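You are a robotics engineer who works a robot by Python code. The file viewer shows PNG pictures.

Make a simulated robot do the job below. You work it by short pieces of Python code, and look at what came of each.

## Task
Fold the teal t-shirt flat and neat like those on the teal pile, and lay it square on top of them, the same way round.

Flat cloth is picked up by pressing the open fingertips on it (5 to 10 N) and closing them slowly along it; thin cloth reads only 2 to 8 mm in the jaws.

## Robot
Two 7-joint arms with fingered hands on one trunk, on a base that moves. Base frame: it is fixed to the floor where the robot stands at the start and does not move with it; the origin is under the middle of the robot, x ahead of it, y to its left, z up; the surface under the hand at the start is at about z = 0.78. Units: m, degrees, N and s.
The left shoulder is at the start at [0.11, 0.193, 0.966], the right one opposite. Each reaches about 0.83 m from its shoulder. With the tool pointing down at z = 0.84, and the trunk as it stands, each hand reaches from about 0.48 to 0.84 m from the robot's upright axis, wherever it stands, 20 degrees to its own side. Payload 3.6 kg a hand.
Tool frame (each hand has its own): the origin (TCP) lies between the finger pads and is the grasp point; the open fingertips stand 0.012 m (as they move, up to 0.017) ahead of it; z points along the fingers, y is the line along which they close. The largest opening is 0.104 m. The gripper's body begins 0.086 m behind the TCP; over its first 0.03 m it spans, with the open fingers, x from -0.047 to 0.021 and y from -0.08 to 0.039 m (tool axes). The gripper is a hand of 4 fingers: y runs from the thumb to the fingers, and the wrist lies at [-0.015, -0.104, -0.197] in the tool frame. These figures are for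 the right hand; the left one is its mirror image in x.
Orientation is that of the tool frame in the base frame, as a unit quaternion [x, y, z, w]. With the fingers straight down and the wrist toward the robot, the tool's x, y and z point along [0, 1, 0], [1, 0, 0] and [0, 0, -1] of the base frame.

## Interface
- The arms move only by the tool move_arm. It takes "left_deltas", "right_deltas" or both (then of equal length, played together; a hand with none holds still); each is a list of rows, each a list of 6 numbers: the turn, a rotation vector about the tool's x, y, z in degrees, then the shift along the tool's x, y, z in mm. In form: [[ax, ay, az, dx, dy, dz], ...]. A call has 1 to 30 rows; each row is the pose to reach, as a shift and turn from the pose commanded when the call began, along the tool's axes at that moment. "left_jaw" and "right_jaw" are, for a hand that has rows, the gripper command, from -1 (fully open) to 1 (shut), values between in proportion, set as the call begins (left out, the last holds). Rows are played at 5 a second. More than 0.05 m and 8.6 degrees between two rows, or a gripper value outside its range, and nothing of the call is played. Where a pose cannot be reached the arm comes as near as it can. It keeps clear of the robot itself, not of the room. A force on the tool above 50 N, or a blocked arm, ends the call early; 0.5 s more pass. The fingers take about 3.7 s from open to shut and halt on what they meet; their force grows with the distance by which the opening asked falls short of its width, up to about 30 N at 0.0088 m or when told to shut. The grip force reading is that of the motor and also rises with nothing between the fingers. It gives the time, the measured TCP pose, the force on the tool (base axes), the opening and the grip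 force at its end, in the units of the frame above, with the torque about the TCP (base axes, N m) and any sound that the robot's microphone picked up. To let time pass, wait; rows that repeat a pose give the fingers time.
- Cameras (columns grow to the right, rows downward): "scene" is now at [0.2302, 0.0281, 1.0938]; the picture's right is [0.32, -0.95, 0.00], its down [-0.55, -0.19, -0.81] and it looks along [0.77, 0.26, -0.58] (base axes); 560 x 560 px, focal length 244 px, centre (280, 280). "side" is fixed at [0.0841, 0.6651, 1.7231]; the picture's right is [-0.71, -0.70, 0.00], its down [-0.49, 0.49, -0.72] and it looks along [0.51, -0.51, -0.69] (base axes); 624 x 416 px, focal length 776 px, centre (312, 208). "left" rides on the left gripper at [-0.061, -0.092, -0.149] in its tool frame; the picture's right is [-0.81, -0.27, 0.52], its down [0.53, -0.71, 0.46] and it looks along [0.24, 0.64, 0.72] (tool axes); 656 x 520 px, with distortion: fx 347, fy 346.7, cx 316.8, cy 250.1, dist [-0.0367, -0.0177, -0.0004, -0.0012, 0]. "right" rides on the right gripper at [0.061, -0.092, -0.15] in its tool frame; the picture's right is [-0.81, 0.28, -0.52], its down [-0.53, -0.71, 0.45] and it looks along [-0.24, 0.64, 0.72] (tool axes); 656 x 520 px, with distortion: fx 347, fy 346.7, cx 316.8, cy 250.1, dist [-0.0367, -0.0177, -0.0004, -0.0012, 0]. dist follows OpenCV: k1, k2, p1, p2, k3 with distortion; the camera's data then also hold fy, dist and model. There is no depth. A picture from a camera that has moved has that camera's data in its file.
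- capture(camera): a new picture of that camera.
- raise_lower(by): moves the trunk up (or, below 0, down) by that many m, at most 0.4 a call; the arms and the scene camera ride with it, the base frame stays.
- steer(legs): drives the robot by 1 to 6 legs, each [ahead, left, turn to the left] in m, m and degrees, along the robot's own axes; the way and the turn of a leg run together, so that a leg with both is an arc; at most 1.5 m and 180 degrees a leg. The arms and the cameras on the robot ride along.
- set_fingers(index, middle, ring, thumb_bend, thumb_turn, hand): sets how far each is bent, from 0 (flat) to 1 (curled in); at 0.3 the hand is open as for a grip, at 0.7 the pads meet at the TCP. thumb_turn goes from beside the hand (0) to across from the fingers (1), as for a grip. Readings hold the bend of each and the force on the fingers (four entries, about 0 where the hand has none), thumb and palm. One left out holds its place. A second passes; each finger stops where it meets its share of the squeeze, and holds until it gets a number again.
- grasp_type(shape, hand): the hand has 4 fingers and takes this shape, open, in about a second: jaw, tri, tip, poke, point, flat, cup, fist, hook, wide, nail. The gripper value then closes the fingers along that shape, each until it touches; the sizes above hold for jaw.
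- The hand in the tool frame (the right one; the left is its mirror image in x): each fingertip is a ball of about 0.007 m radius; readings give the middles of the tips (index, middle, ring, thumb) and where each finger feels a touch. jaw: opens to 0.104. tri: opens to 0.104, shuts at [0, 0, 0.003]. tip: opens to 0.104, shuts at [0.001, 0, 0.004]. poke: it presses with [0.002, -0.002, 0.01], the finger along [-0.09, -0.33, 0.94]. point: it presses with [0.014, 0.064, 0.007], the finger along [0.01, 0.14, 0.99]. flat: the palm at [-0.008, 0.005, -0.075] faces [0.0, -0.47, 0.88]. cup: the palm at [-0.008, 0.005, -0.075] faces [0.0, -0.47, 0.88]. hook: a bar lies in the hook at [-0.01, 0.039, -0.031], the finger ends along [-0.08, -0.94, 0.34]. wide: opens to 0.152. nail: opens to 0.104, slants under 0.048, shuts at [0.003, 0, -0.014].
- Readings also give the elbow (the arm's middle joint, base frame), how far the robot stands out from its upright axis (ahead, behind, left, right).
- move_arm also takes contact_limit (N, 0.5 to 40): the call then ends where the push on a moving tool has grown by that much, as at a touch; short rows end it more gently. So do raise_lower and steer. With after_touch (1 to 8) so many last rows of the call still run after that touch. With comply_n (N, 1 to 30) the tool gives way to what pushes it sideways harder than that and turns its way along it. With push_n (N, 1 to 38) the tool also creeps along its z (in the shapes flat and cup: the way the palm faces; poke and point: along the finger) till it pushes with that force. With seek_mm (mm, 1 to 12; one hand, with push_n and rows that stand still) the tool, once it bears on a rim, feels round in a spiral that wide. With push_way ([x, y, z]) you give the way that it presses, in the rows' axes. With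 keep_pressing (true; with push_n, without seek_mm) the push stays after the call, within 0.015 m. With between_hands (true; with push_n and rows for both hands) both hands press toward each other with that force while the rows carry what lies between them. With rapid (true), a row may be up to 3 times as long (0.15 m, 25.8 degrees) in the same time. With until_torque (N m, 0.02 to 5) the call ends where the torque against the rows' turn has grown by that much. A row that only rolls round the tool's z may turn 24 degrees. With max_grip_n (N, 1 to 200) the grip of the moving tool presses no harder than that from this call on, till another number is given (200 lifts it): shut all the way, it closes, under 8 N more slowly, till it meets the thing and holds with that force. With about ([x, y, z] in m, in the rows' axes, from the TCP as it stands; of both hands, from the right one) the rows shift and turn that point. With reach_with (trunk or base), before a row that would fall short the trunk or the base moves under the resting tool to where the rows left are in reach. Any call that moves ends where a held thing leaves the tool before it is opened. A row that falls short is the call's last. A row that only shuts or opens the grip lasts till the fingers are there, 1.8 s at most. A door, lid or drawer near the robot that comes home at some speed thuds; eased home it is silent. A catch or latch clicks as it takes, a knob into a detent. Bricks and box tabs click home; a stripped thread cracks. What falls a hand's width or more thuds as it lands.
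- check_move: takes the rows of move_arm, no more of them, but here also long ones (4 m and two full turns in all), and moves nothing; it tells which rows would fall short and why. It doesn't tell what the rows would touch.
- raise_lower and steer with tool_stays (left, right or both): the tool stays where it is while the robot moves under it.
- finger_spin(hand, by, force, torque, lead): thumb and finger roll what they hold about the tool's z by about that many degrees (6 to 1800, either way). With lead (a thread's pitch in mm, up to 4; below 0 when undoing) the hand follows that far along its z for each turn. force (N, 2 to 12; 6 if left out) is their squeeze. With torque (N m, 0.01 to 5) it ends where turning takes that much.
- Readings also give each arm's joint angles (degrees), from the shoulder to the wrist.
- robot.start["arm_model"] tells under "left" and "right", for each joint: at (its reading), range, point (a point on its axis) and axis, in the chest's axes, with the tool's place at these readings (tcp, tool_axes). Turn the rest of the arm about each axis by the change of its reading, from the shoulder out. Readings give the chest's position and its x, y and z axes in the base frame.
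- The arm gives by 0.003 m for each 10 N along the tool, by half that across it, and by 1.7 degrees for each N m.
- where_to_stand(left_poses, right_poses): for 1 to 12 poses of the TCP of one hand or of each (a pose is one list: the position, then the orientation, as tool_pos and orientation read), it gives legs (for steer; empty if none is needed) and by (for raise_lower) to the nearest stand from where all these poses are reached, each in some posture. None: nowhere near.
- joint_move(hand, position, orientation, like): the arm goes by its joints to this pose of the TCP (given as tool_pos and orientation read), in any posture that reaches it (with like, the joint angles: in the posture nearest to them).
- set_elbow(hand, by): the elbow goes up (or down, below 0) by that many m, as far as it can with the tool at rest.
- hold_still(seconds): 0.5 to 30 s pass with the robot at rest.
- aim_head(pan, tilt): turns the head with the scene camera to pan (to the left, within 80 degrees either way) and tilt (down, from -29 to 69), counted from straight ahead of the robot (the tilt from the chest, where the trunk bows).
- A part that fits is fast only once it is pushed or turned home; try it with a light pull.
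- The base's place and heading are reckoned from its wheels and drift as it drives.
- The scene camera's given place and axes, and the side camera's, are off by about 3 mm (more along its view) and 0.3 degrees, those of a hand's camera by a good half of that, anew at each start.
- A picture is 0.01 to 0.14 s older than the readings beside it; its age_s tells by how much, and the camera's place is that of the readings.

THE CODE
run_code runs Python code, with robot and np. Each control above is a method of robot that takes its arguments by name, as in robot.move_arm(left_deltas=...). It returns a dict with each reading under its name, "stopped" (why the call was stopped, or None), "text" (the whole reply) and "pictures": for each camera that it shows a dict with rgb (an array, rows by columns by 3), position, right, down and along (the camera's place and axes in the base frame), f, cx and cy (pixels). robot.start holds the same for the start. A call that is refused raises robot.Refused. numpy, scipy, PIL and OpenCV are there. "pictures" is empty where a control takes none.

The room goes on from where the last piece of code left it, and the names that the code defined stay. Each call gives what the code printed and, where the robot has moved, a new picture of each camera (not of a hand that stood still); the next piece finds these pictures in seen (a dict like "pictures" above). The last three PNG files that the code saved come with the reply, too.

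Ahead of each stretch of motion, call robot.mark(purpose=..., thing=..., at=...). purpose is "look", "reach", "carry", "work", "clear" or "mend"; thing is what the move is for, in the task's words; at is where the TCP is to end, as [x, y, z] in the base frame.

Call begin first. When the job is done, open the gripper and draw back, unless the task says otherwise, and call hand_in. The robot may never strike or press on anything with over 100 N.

Request:
begin()

```text
The code runs in /workdir/runs/start0.
time_s: 0.0
left_tool_pos: [0.4396, 0.3075, 1.0535]
left_orientation: [0.707, 0.707, 0.0, 0.0]
left_ft_force: [0.0, 0.0, 0.0]
left_wrist_torque: [0.0, 0.0, 0.0]
left_width: 0.1037
left_grasp_force: 0.1
left_shape: jaw
left_bend: [0.3, 0.3, 0.3, 0.3, 0.97]
left_finger forces: [0.0, 0.0, 0.1, 0.0, 0.0, 0.0]
left_fingertips: [[-0.006, 0.0582, 0.0033], [0.0112, 0.0593, 0.0046], [0.0281, 0.0602, -0.0005], [-0.0002, -0.059, 0.0023]]
left_joint angles: [160.8, 71.1, -65.4, 111.6, 95.3, -108.3, 41.0]
left_elbow: [0.212, 0.479, 1.041]
right_tool_pos: [0.521, -0.0488, 1.0195]
right_orientation: [0.707, 0.707, 0.0, 0.0]
right_ft_force: [0.0, 0.0, 0.0]
right_wrist_torque: [0.0, 0.0, 0.0]
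right_width: 0.1037
right_grasp_force: 0.2
right_shape: jaw
right_bend: [0.3, 0.3, 0.3, 0.3, 0.97]
right_finger forces: [0.0, 0.0, 0.0, 0.0, 0.0, 0.0]
right_fingertips: [[0.0059, 0.0586, 0.0026], [-0.0113, 0.0583, 0.004], [-0.0275, 0.0585, 0.0001], [0.0, -0.0588, 0.0017]]
right_joint angles: [156.1, 29.6, -73.6, 103.7, 83.5, -102.9, 72.0]
right_elbow: [0.362, -0.323, 1.099]
trunk travel left (down, up): [-0.195, 0.341]
robot x, y, heading: [-0.0026, -0.0003, 0.2]
stands out: [0.6, 0.3, 0.55, 0.39]
chest position: [0.0945, -0.0, 0.9784]
chest axes: [[0.7689, 0.0, -0.6393], [0.0, 1.0, 0.0], [0.6393, 0.0, 0.7689]]
head pan, tilt: [18.7, 35.8]
at 0 s; pictures: scene, right, left, side
```

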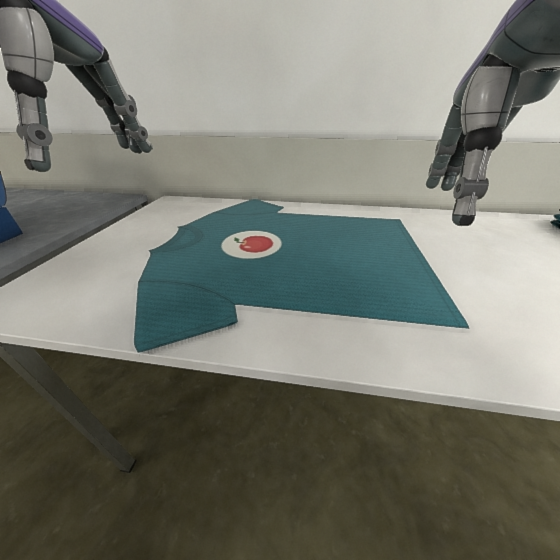

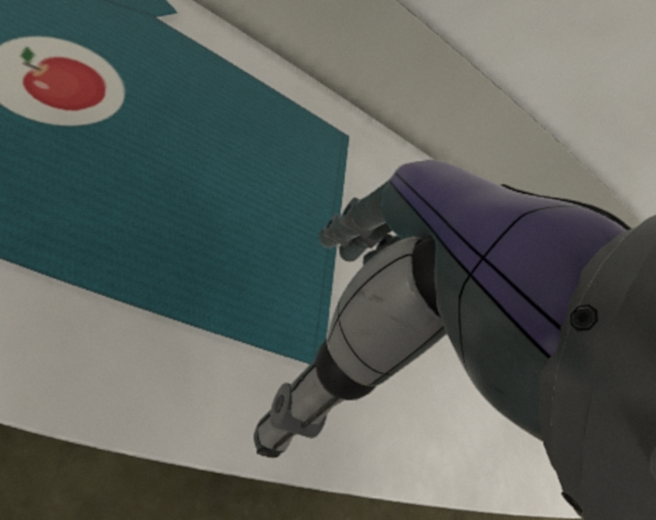

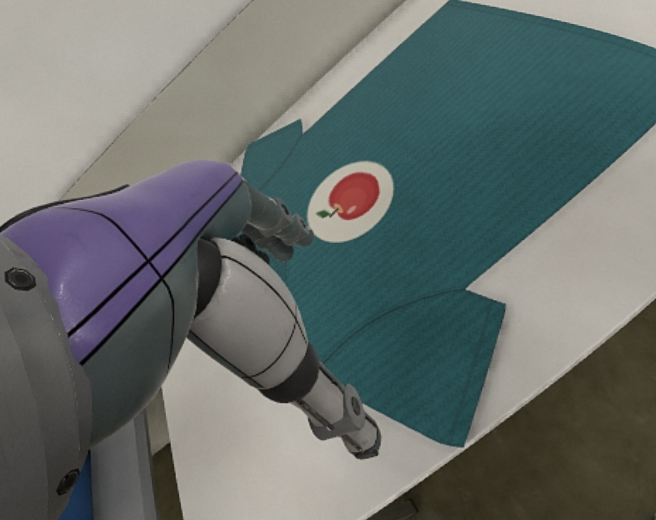

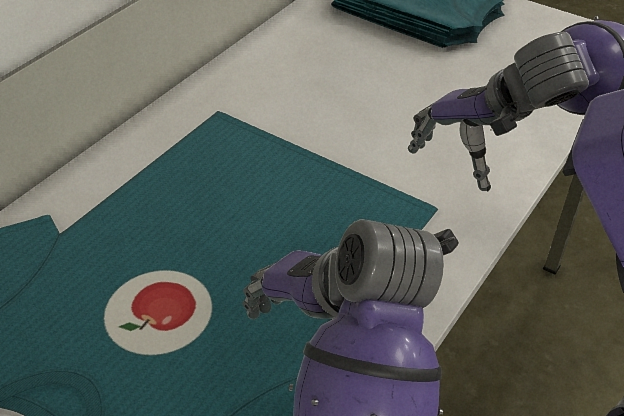

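```python
import numpy as np, cv2, json
from PIL import Image
print(robot.start.keys())
for k,v in robot.start['pictures'].items():
    print(k,{a:(b if a!='rgb' else b.shape) for a,b in v.items()})
print(robot.start['arm_model'])
print([m for m in dir(robot) if not m.startswith('_')])
import os; print(os.getcwd(), os.listdir('.'))
def save(img,name,s=2):
    im=Image.fromarray(img); im=im.resize((int(im.width*s),int(im.height*s)),Image.BICUBIC); im.save(name)
save(robot.start['pictures']['side']['rgb'],'side0.png',2.5)
save(robot.start['pictures']['scene']['rgb'],'scene0.png',2.5)
```

```text
dict_keys(['stopped', 'text', 'time_s', 'left_tool_pos', 'left_orientation', 'left_ft_force', 'left_wrist_torque', 'left_width', 'left_grasp_force', 'left_shape', 'left_bend', 'left_finger forces', 'left_fingertips', 'left_joint angles', 'left_elbow', 'right_tool_pos', 'right_orientation', 'right_ft_force', 'right_wrist_torque', 'right_width', 'right_grasp_force', 'right_shape', 'right_bend', 'right_finger forces', 'right_fingertips', 'right_joint angles', 'right_elbow', 'trunk travel left (down, up)', 'robot x, y, heading', 'stands out', 'chest position', 'chest axes', 'head pan, tilt', 'pictures', 'arm_model'])
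scene {'position': array([0.2302, 0.0281, 1.0938]), 'right': array([ 0.3206, -0.9472,  0.    ]), 'down': array([-0.5541, -0.1875, -0.811 ]), 'along': array([ 0.7682,  0.26  , -0.585 ]), 'f': 243.7, 'cx': 280.0, 'cy': 280.0, 'age_s': 0.092, 'rgb': (560, 560, 3)}
right {'position': array([0.4295, 0.0121, 1.169 ]), 'right': array([ 0.2755, -0.8102,  0.5174]), 'down': array([-0.7129, -0.5332, -0.4552]), 'along': array([ 0.6447, -0.2435, -0.7246]), 'f': 347.0, 'cx': 316.8, 'cy': 250.1, 'fy': 346.7, 'dist': array([-0.0367, -0.0177, -0.0004, -0.0012,  0.    ]), 'model': 'radial', 'age_s': 0.091, 'rgb': (520, 656, 3)}
left {'position': array([0.3476, 0.2465, 1.2016]), 'right': array([-0.2734, -0.8108, -0.5176]), 'down': array([-0.7137,  0.5317, -0.456 ]), 'along': array([ 0.645 ,  0.2447, -0.724 ]), 'f': 347.0, 'cx': 316.8, 'cy': 250.1, 'fy': 346.7, 'dist': array([-0.0367, -0.0177, -0.0004, -0.0012,  0.    ]), 'model': 'radial', 'age_s': 0.069, 'rgb': (520, 656, 3)}
side {'position': array([0.0841, 0.6651, 1.7231]), 'right': array([-0.7113, -0.7029,  0.    ]), 'down': array([-0.488 ,  0.4938, -0.7197]), 'along': array([ 0.5059, -0.5119, -0.6942]), 'f': 776.3, 'cx': 312.0, 'cy': 208.0, 'age_s': 0.094, 'rgb': (416, 624, 3)}
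{'left': {'at': [160.83, 71.12, -65.44, 111.64, 95.35, -108.31, 41.0], 'range': [[-66.0, 170.0], [-23.0, 147.0], [-147.0, 147.0], [2.0, 144.0], [-164.0, 164.0], [-115.0, 115.0], [-172.0, 172.0]], 'point': [[0.02, 0.1246, 0.0], [0.02, 0.1926, 0.0], [0.0299, 0.2812, 0.0286], [0.05, 0.4792, 0.123], [0.0386, 0.4444, 0.2125], [0.0109, 0.3225, 0.3632], [0.0645, 0.3225, 0.3506]], 'axis': [[0.0, -1.0, 0.0], [-0.9445, 0.0, 0.3284], [-0.1063, -0.9462, -0.3056], [0.9882, -0.1345, 0.0728], [0.1414, 0.6224, -0.7698], [-0.1501, -0.7551, -0.6382], [-0.9734, -0.0002, 0.2292]], 'slides': [False, False, False, False, False, False, False], 'tcp': [0.2174, 0.3075, 0.2784], 'tool_axes': [[-0.0004, 1.0, -0.0006], [0.7689, 0.0007, 0.6394], [0.6394, -0.0002, -0.7689]]}, 'right': {'at': [156.05, 29.63, -73.59, 103.7, 83.45, -102.88, 72.0], 'range': [[-66.0, 170.0], [-23.0, 147.0], [-147.0, 147.0], [2.0, 144.0], [-164.0, 164.0], [-115.0, 115.0], [-172.0, 172.0]], 'point': [[0.02, -0.1246, 0.0], [0.02, -0.1926, 0.0], [0.053, -0.2389, 0.0744], [0.1282, -0.3225, 0.2638], [0.1241, -0.2453, 0.3219], [0.0953, -0.0637, 0.3893], [0.1488, -0.0638, 0.3767]], 'axis': [[0.0, -1.0, 0.0], [0.9139, 0.0, -0.4059], [0.3529, -0.4944, 0.7944], [-0.9334, -0.2456, 0.2617], [-0.1474, 0.9272, 0.3443], [0.2187, -0.309, 0.9256], [0.9732, -0.0003, -0.23]], 'slides': [False, False, False, False, False, False, False], 'tcp': [0.3016, -0.0488, 0.3043], 'tool_axes': [[0.0002, 1.0, -0.0001], [0.7694, -0.0001, 0.6388], [0.6388, -0.0003, -0.7694]]}}
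['Refused', 'start']
/workdir/runs/start0 ['now.json', '.link', '.new', '.mark', '.shown', 'printed.txt', 'pics']
at 0 s; pictures: side0.png, scene0.png
```

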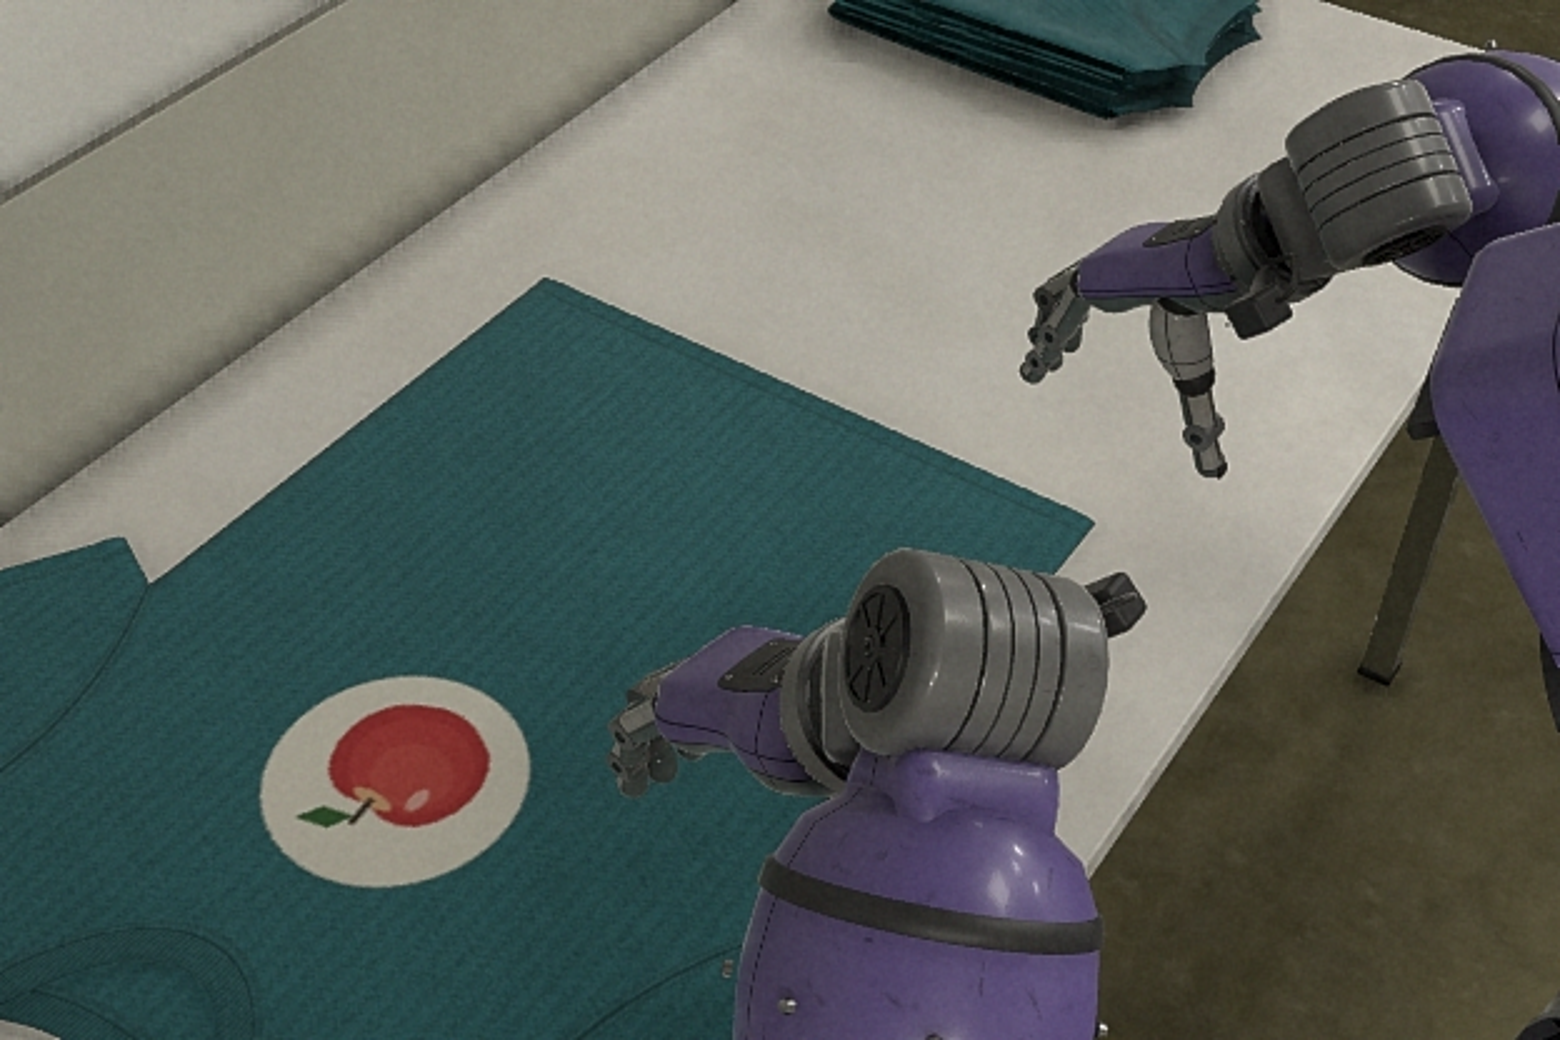

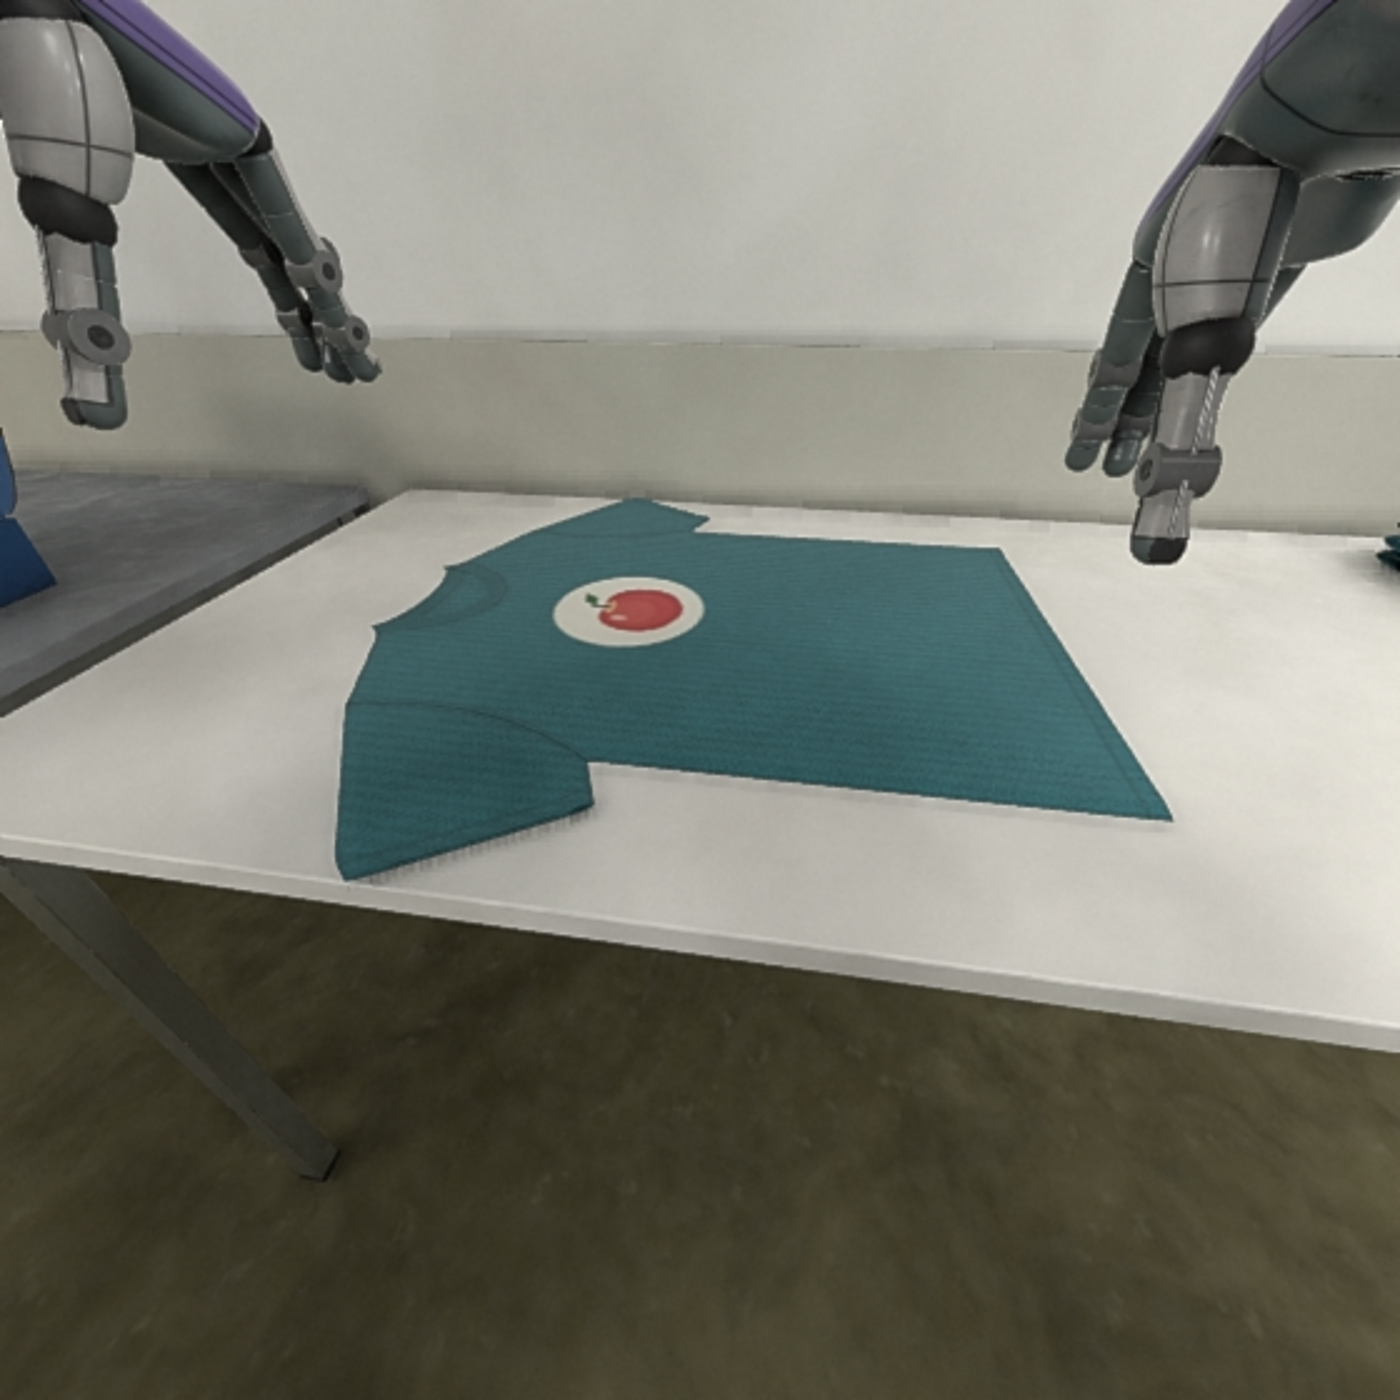

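```python
def proj(c,P):
    P=np.atleast_2d(np.asarray(P,float))-c['position']
    x=P@c['right']; y=P@c['down']; z=P@c['along']
    z=np.where(z>1e-6,z,np.nan)
    u=x/z; v=y/z
    if 'dist' in c:
        k1,k2,p1,p2,k3=c['dist']; r2=u*u+v*v
        d=1+k1*r2+k2*r2**2+k3*r2**3
        d=np.where(r2<2.2,d,np.nan)
        u,v=u*d+2*p1*u*v+p2*(r2+2*u*u), v*d+p1*(r2+2*v*v)+2*p2*u*v
    return np.stack([c['cx']+c['f']*u,c['cy']+c.get('fy',c['f'])*v],-1)
def ray(c,u,v):
    if 'dist' in c:
        K=np.array([[c['f'],0,c['cx']],[0,c['fy'],c['cy']],[0,0,1]])
        a,b=cv2.undistortPoints(np.array([[[u,v]]],float),K,np.array(c['dist'])).ravel()
    else: a,b=(u-c['cx'])/c['f'],(v-c['cy'])/c['f']
    d=c['along']+a*c['right']+b*c['down']; return d/np.linalg.norm(d)
def unproj(c,u,v,z=0.78):
    d=ray(c,u,v); return c['position']+d*(z-c['position'][2])/d[2]
def tri(obs):
    A=np.zeros((3,3));b=np.zeros(3)
    for c,u,v in obs:
        d=ray(c,u,v);M=np.eye(3)-np.outer(d,d);A+=M;b+=M@c['position']
    p=np.linalg.solve(A,b)
    return p,[np.round(proj(c,p)[0]-[u,v],1) for c,u,v in obs]
def ortho(c,xr=(0.35,1.2),yr=(-0.9,0.75),z=0.78,s=900,name=None,grid=0.1,gain=1.0):
    H=int((xr[1]-xr[0])*s);W=int((yr[1]-yr[0])*s)
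    X,Y=np.meshgrid(xr[1]-(np.arange(H)+.5)/s,yr[1]-(np.arange(W)+.5)/s,indexing='ij')
    uv=proj(c,np.stack([X.ravel(),Y.ravel(),np.full(X.size,z)],-1)).reshape(H,W,2)
    uv=np.nan_to_num(uv,nan=-10).astype(np.float32)
    o=cv2.remap(np.ascontiguousarray(c['rgb']),uv[...,0],uv[...,1],cv2.INTER_CUBIC)
    o=np.clip(o.astype(float)*gain,0,255).astype(np.uint8)
    if grid:
        g=o.copy()
        for x in np.arange(np.ceil(xr[0]/grid)*grid,xr[1],grid):
            r=int((xr[1]-x)*s); cv2.line(g,(0,r),(W,r),(255,255,0),1); cv2.putText(o,'%.2f'%x,(2,r-2),0,0.45,(255,0,0),1); cv2.putText(g,'%.2f'%x,(2,r-2),0,0.45,(255,0,0),1)
        for y in np.arange(np.ceil(yr[0]/grid)*grid,yr[1],grid):
            q=int((yr[1]-y)*s); cv2.line(g,(q,0),(q,H),(255,255,0),1); cv2.putText(o,'%.2f'%y,(q+2,12),0,0.45,(255,0,0),1); cv2.putText(g,'%.2f'%y,(q+2,12),0,0.45,(255,0,0),1)
        o=cv2.addWeighted(o,0.7,g,0.3,0)
    if name: Image.fromarray(o).save(name)
    return o
P0=robot.start['pictures']
robot.mark(purpose='look',thing='teal pile',at=[0.521,-0.0488,1.0195])
r=robot.aim_head(pan=-35,tilt=32)
print(r['text'])
P1=r['pictures']; print(P1.keys())
c=robot.capture(camera='scene'); print(c.keys())
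```

```text
time_s: 1.6
left_tool_pos: [0.4396, 0.3075, 1.0535]
left_orientation: [0.707, 0.707, 0.0, 0.0]
left_ft_force: [0.0, 0.0, 0.1]
left_wrist_torque: [0.0, 0.01, 0.0]
left_width: 0.1037
left_grasp_force: 0.0
left_shape: jaw
left_bend: [0.3, 0.3, 0.3, 0.3, 0.97]
left_finger forces: [0.1, 0.0, 0.0, 0.0, 0.0, 0.1]
left_fingertips: [[-0.006, 0.0582, 0.0033], [0.0112, 0.0593, 0.0046], [0.0281, 0.0602, -0.0005], [-0.0002, -0.059, 0.0023]]
left_joint angles: [160.8, 71.1, -65.4, 111.6, 95.3, -108.3, 41.0]
left_elbow: [0.212, 0.479, 1.041]
right_tool_pos: [0.521, -0.0488, 1.0195]
right_orientation: [0.707, 0.707, 0.0, 0.0]
right_ft_force: [0.1, 0.0, 0.1]
right_wrist_torque: [0.0, 0.02, 0.0]
right_width: 0.1037
right_grasp_force: 0.1
right_shape: jaw
right_bend: [0.3, 0.3, 0.3, 0.3, 0.97]
right_finger forces: [0.1, 0.0, 0.0, 0.1, 0.0, 0.1]
right_fingertips: [[0.0059, 0.0586, 0.0026], [-0.0113, 0.0583, 0.004], [-0.0275, 0.0585, 0.0001], [0.0, -0.0588, 0.0017]]
right_joint angles: [156.1, 29.6, -73.6, 103.7, 83.5, -102.9, 72.0]
right_elbow: [0.362, -0.323, 1.099]
trunk travel left (down, up): [-0.195, 0.341]
robot x, y, heading: [-0.0026, -0.0003, 0.2]
stands out: [0.6, 0.3, 0.55, 0.39]
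chest position: [0.0945, -0.0, 0.9784]
chest axes: [[0.7689, 0.0, -0.6393], [0.0, 1.0, 0.0], [0.6393, 0.0, 0.7689]]
head pan, tilt: [-35.0, 32.0]
dict_keys([])
dict_keys(['stopped', 'text', 'taken', 'pictures'])
at 2 s; pictures: scene, side
```

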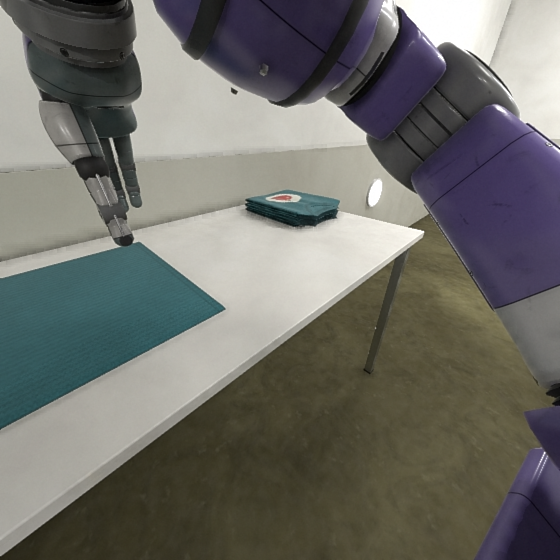

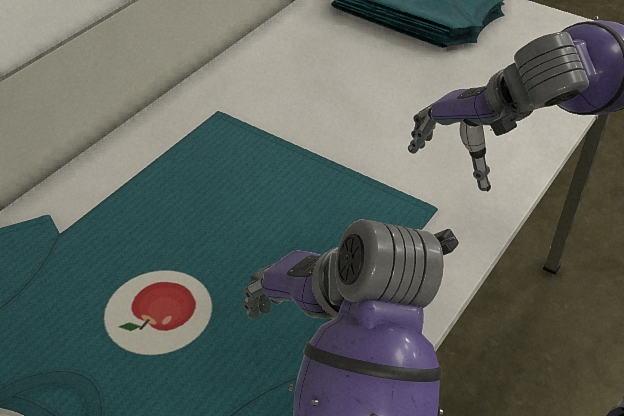

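```python
P1=dict(seen)
def avg(cam,n=6):
    ims=[]
    for i in range(n):
        c=robot.capture(camera=cam)['pictures'][cam]; ims.append(c['rgb'].astype(float))
    c=dict(c); c['rgb']=np.clip(np.mean(ims,0),0,255).astype(np.uint8); return c
def crop(c,box,name,s=8,gain=1.0,gamma=1.0):
    x0,y0,x1,y1=box
    im=c['rgb'][y0:y1,x0:x1].astype(float)/255
    im=np.clip(im*gain,0,1)**gamma
    im=cv2.resize((im*255).astype(np.uint8),None,fx=s,fy=s,interpolation=cv2.INTER_CUBIC)
    Image.fromarray(im).save(name)
sc1=avg('scene'); sd1=avg('side')
crop(sc1,(230,175,360,240),'pile_sc.png',11,1.2,0.7)
crop(sd1,(320,0,520,70),'pile_sd.png',7,1.5,0.7)
o1=ortho(P0['scene'],xr=(0.3,1.25),yr=(-1.1,0.8),s=700)
o2=ortho(sc1,xr=(0.3,1.25),yr=(-1.1,0.8),s=700)
Image.fromarray(np.vstack([o1,o2])).save('ortho.png')
```

```text
at 2 s; pictures: pile_sc.png, pile_sd.png, ortho.png
```

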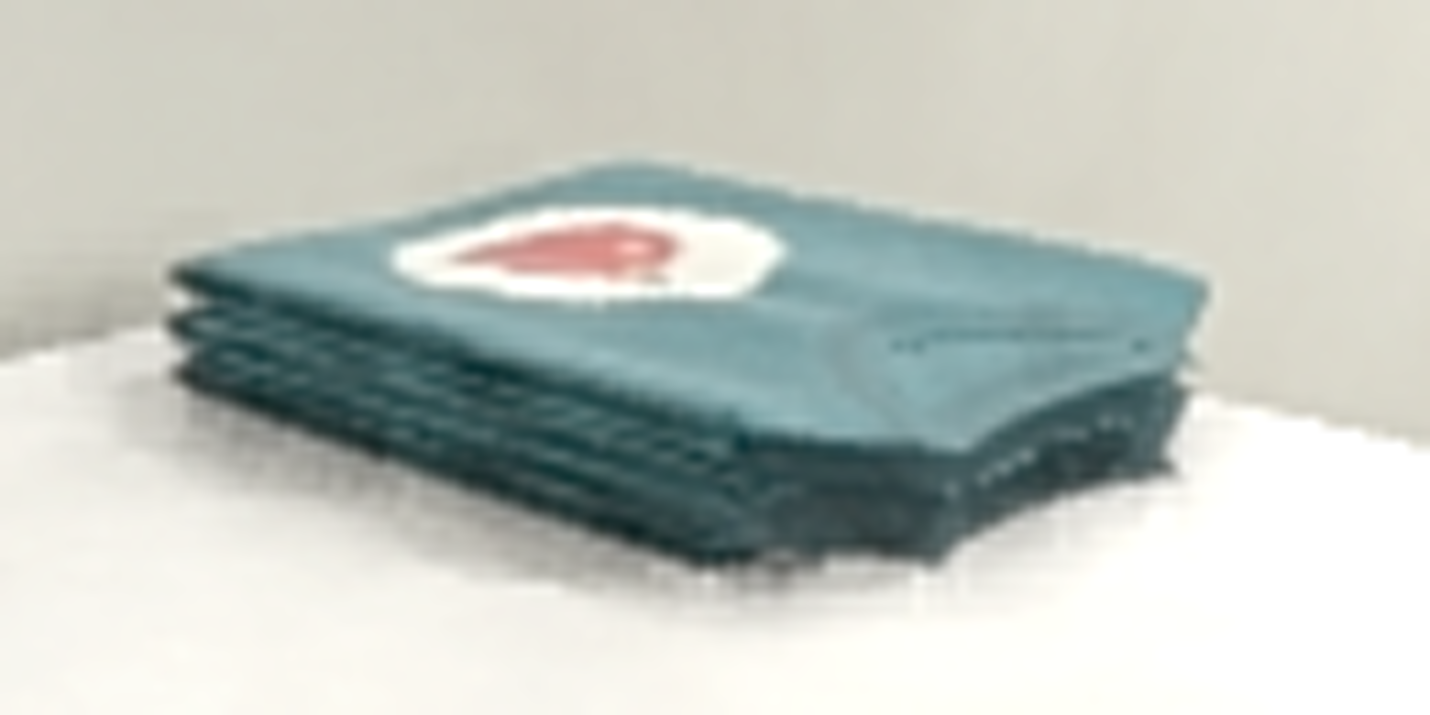

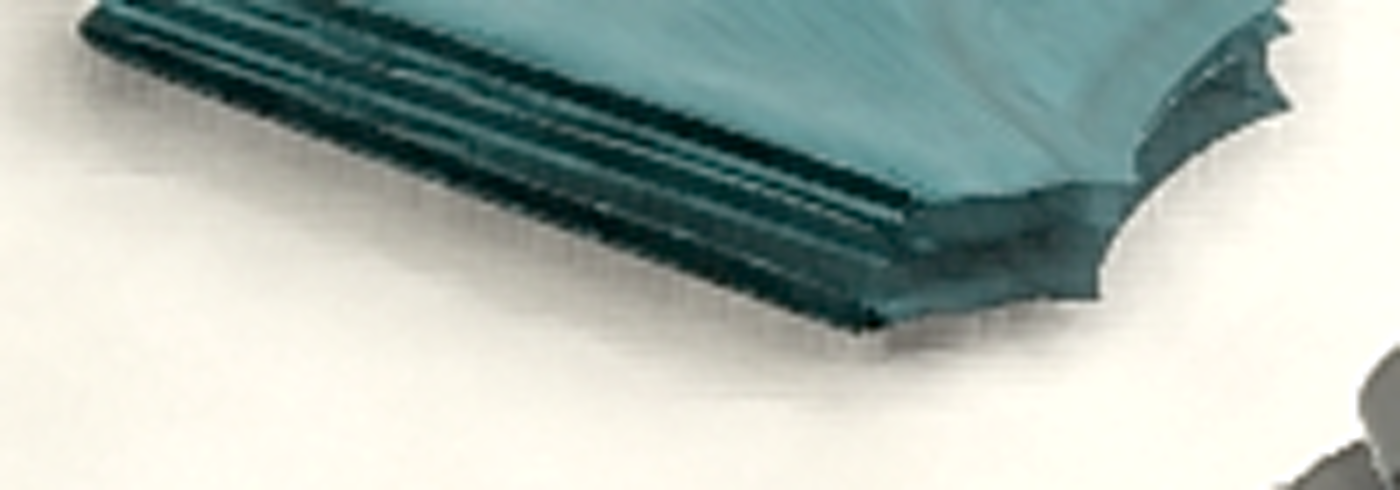

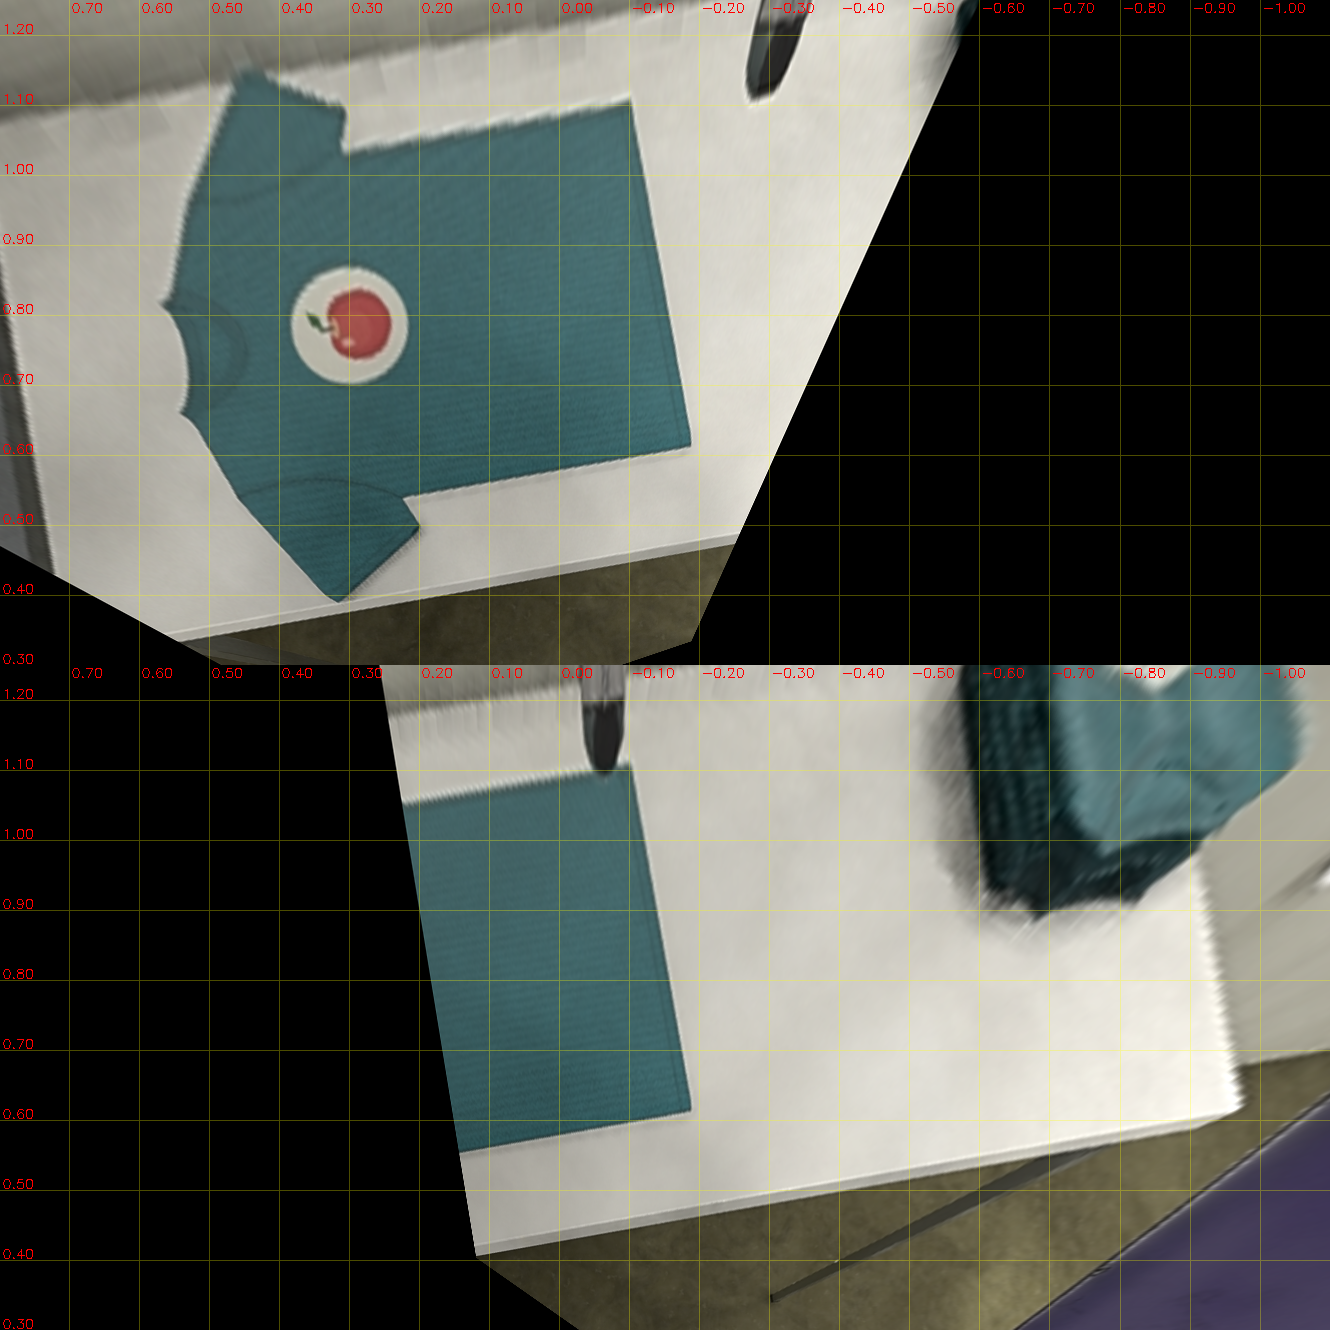

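```python
np.set_printoptions(precision=4,suppress=True,linewidth=160)
S0=P0['scene'];D0=P0['side'];L0=P0['left'];R0=P0['right']
print('hem near',tri([(S0,469,328),(D0,437.5,208.5),(sc1,226,309)]))
print('hem far',tri([(S0,400,219.5),(D0,218.5,111),(L0,450,0),(R0,349,136)]))
print('armpit far',tri([(S0,277,213),(D0,59.5,233),(L0,302,134),(R0,157,16)]))
print('armpit near',tri([(S0,235,305),(L0,467,289)]))
print('sleeve near low',tri([(S0,237.5,321.5),(L0,506,305)]))
print('sleeve near top',tri([(S0,138,352),(L0,465,447)]))
# pile
def cs(u,v): return (230+(u+.5)/11-.5,175+(v+.5)/11-.5)
def cd(u,v): return (320+(u+.5)/7-.5,(v+.5)/7-.5)
print('pile bottom shoulder',tri([(sc1,*cs(705,565)),(sd1,*cd(870,330))]))
print('pile bottom neck L',tri([(sc1,*cs(935,568)),(sd1,*cd(1098,298))]))
print('pile bottom neck R',tri([(sc1,*cs(1180,470)),(sd1,*cd(1290,108))]))
print('pile bottom far',tri([(sc1,*cs(172,378)),(sd1,*cd(80,35))]))
print('pile top shoulder',tri([(sc1,*cs(740,425)),(sd1,*cd(912,200))]))
o1=ortho(sc1,xr=(0.75,1.35),yr=(-1.0,-0.4),z=0.84,s=1300,grid=0.05,gain=1.3)
o2=ortho(sd1,xr=(0.75,1.35),yr=(-1.0,-0.4),z=0.84,s=1300,grid=0.05,gain=1.6)
Image.fromarray(np.hstack([o1,o2])).save('ortho.png')
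ortho(D0,xr=(0.3,1.35),yr=(-1.0,0.7),s=800,name='o_side.png')
ortho(L0,xr=(0.3,1.35),yr=(-0.5,0.9),s=900,name='o_left.png')
```

```text
hem near (array([ 0.6184, -0.1903,  0.7742]), [array([-0.5,  0.4]), array([ 0.2, -0.6]), array([-0.1,  0. ])])
hem far (array([ 1.1068, -0.0978,  0.7783]), [array([-1.8, -0.4]), array([-1.4, -0.2]), array([3. , 0.4]), array([1.8, 0.2])])
armpit far (array([1.0331, 0.3168, 0.7796]), [array([-1.5, -1. ]), array([-1.8,  1. ]), array([ 3., -1.]), array([1. , 0.7])])
armpit near (array([0.5366, 0.2248, 0.7784]), [array([-0.6,  0.4]), array([ 0.1, -1.1])])
sleeve near low (array([0.4961, 0.1992, 0.7805]), [array([-0.8,  0.6]), array([ 0.1, -1.6])])
sleeve near top (array([0.3863, 0.3141, 0.7829]), [array([-1.1,  0.6]), array([ 0. , -1.7])])
pile bottom shoulder (array([ 0.9265, -0.608 ,  0.781 ]), [array([-0.4,  0.5]), array([ 0.7, -0.9])])
pile bottom neck L (array([ 0.8907, -0.6827,  0.7752]), [array([-0.4,  0.4]), array([ 0.7, -0.8])])
pile bottom neck R (array([ 0.9129, -0.8251,  0.7777]), [array([-0.8,  0.6]), array([ 1.5, -1.2])])
pile bottom far (array([ 1.2328, -0.5638,  0.7823]), [array([-0.3,  0.4]), array([ 0.5, -0.8])])
pile top shoulder (array([ 0.9208, -0.615 ,  0.8288]), [array([-0.8,  0.8]), array([ 1.3, -1.4])])
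at 2 s; pictures: ortho.png, o_side.png, o_left.png
```

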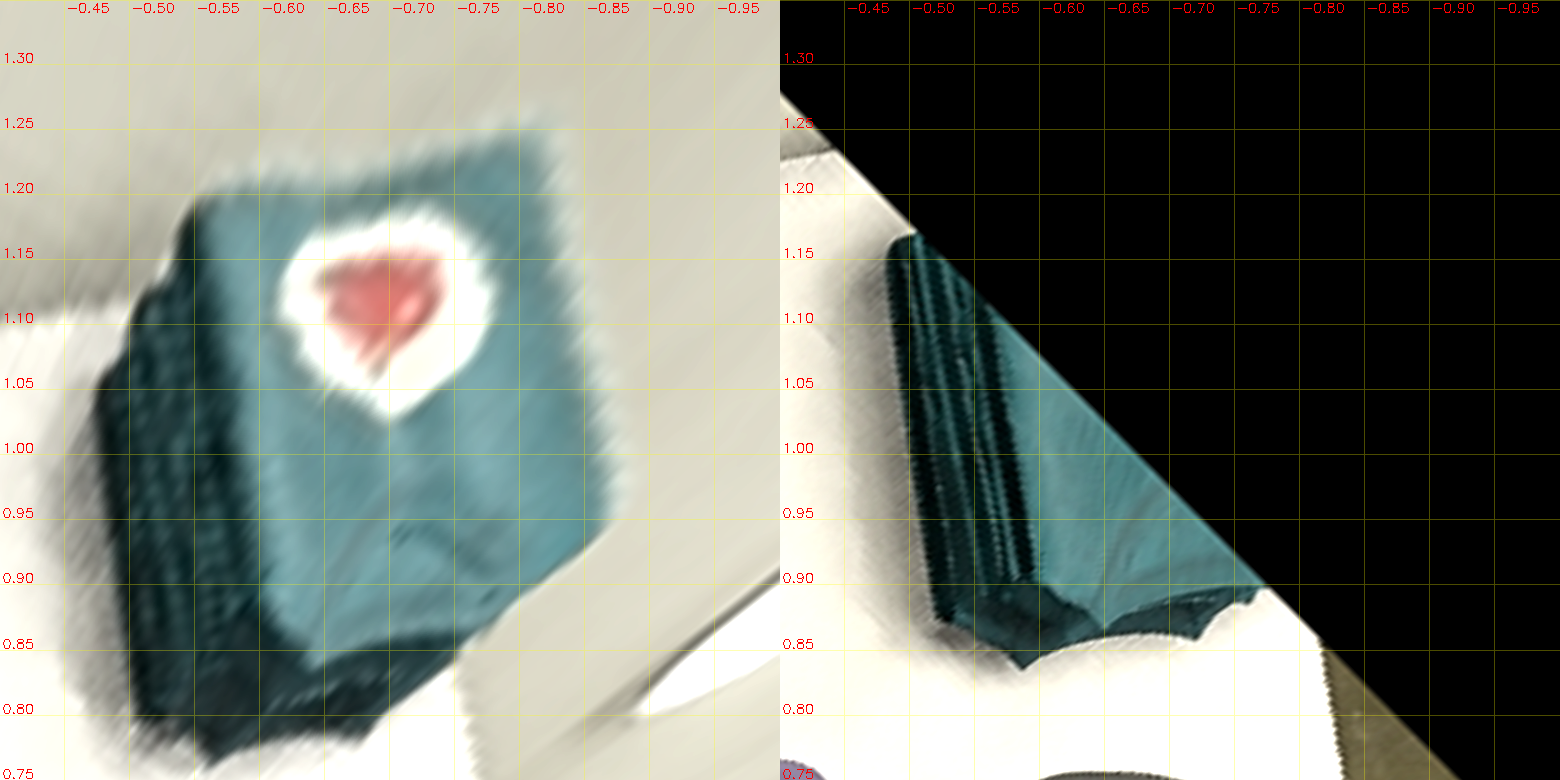

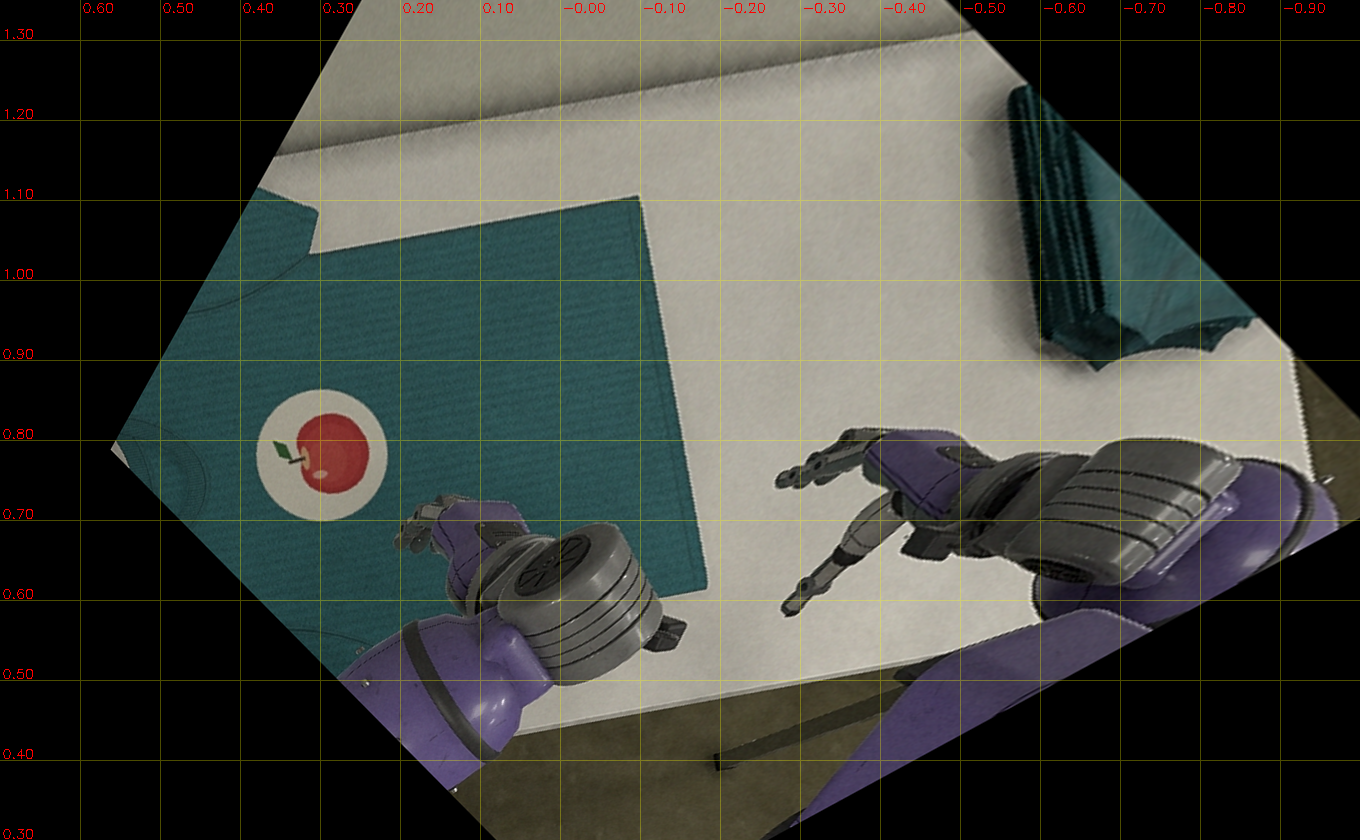

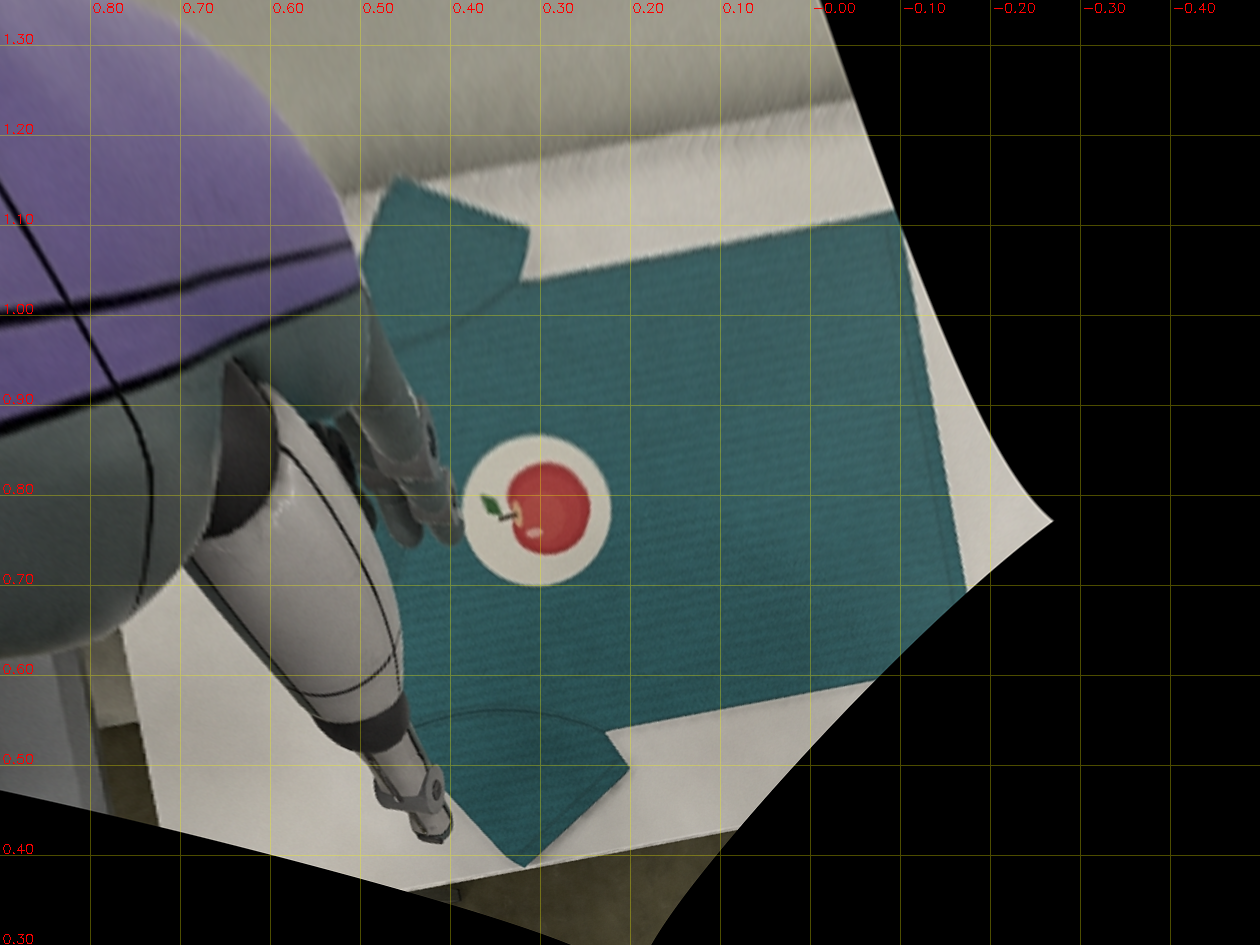

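```python
TH=np.radians(10.3)
EU=np.array([np.cos(TH),np.sin(TH),0]);EV=np.array([-np.sin(TH),np.cos(TH),0]);EZ=np.array([0,0,1.])
RT=np.stack([EU,EV,EZ],1)  # table->base
def T2B(p): return RT@np.asarray(p,float)
def B2T(p): return RT.T@np.asarray(p,float)
def camT(c):
    d=dict(c)
    for k in ('position','right','down','along'): d[k]=RT.T@np.asarray(c[k])
    return d
def orthoT(c,**k): return ortho(camT(c),**k)
o1=orthoT(sc1,xr=(0.65,1.25),yr=(-1.2,-0.6),z=0.83,s=1300,grid=0.05,gain=1.3)
o2=orthoT(sd1,xr=(0.65,1.25),yr=(-1.2,-0.6),z=0.83,s=1300,grid=0.05,gain=1.8)
o3=orthoT(sc1,xr=(0.65,1.25),yr=(-1.2,-0.6),z=0.78,s=1300,grid=0.05,gain=1.3)
o4=orthoT(sd1,xr=(0.65,1.25),yr=(-1.2,-0.6),z=0.78,s=1300,grid=0.05,gain=1.8)
Image.fromarray(np.vstack([np.hstack([o1,o2]),np.hstack([o3,o4])])).save('ortho.png')
orthoT(S0,xr=(0.35,1.3),yr=(-0.45,0.75),z=0.78,s=1300,grid=0.05,gain=1.2,name='o_sc.png')
sd1=avg('side',16)
crop(sd1,(420,0,520,60),'pile_sd.png',14,2.5,0.8)
```

```text
at 2 s; pictures: ortho.png, o_sc.png, pile_sd.png
```

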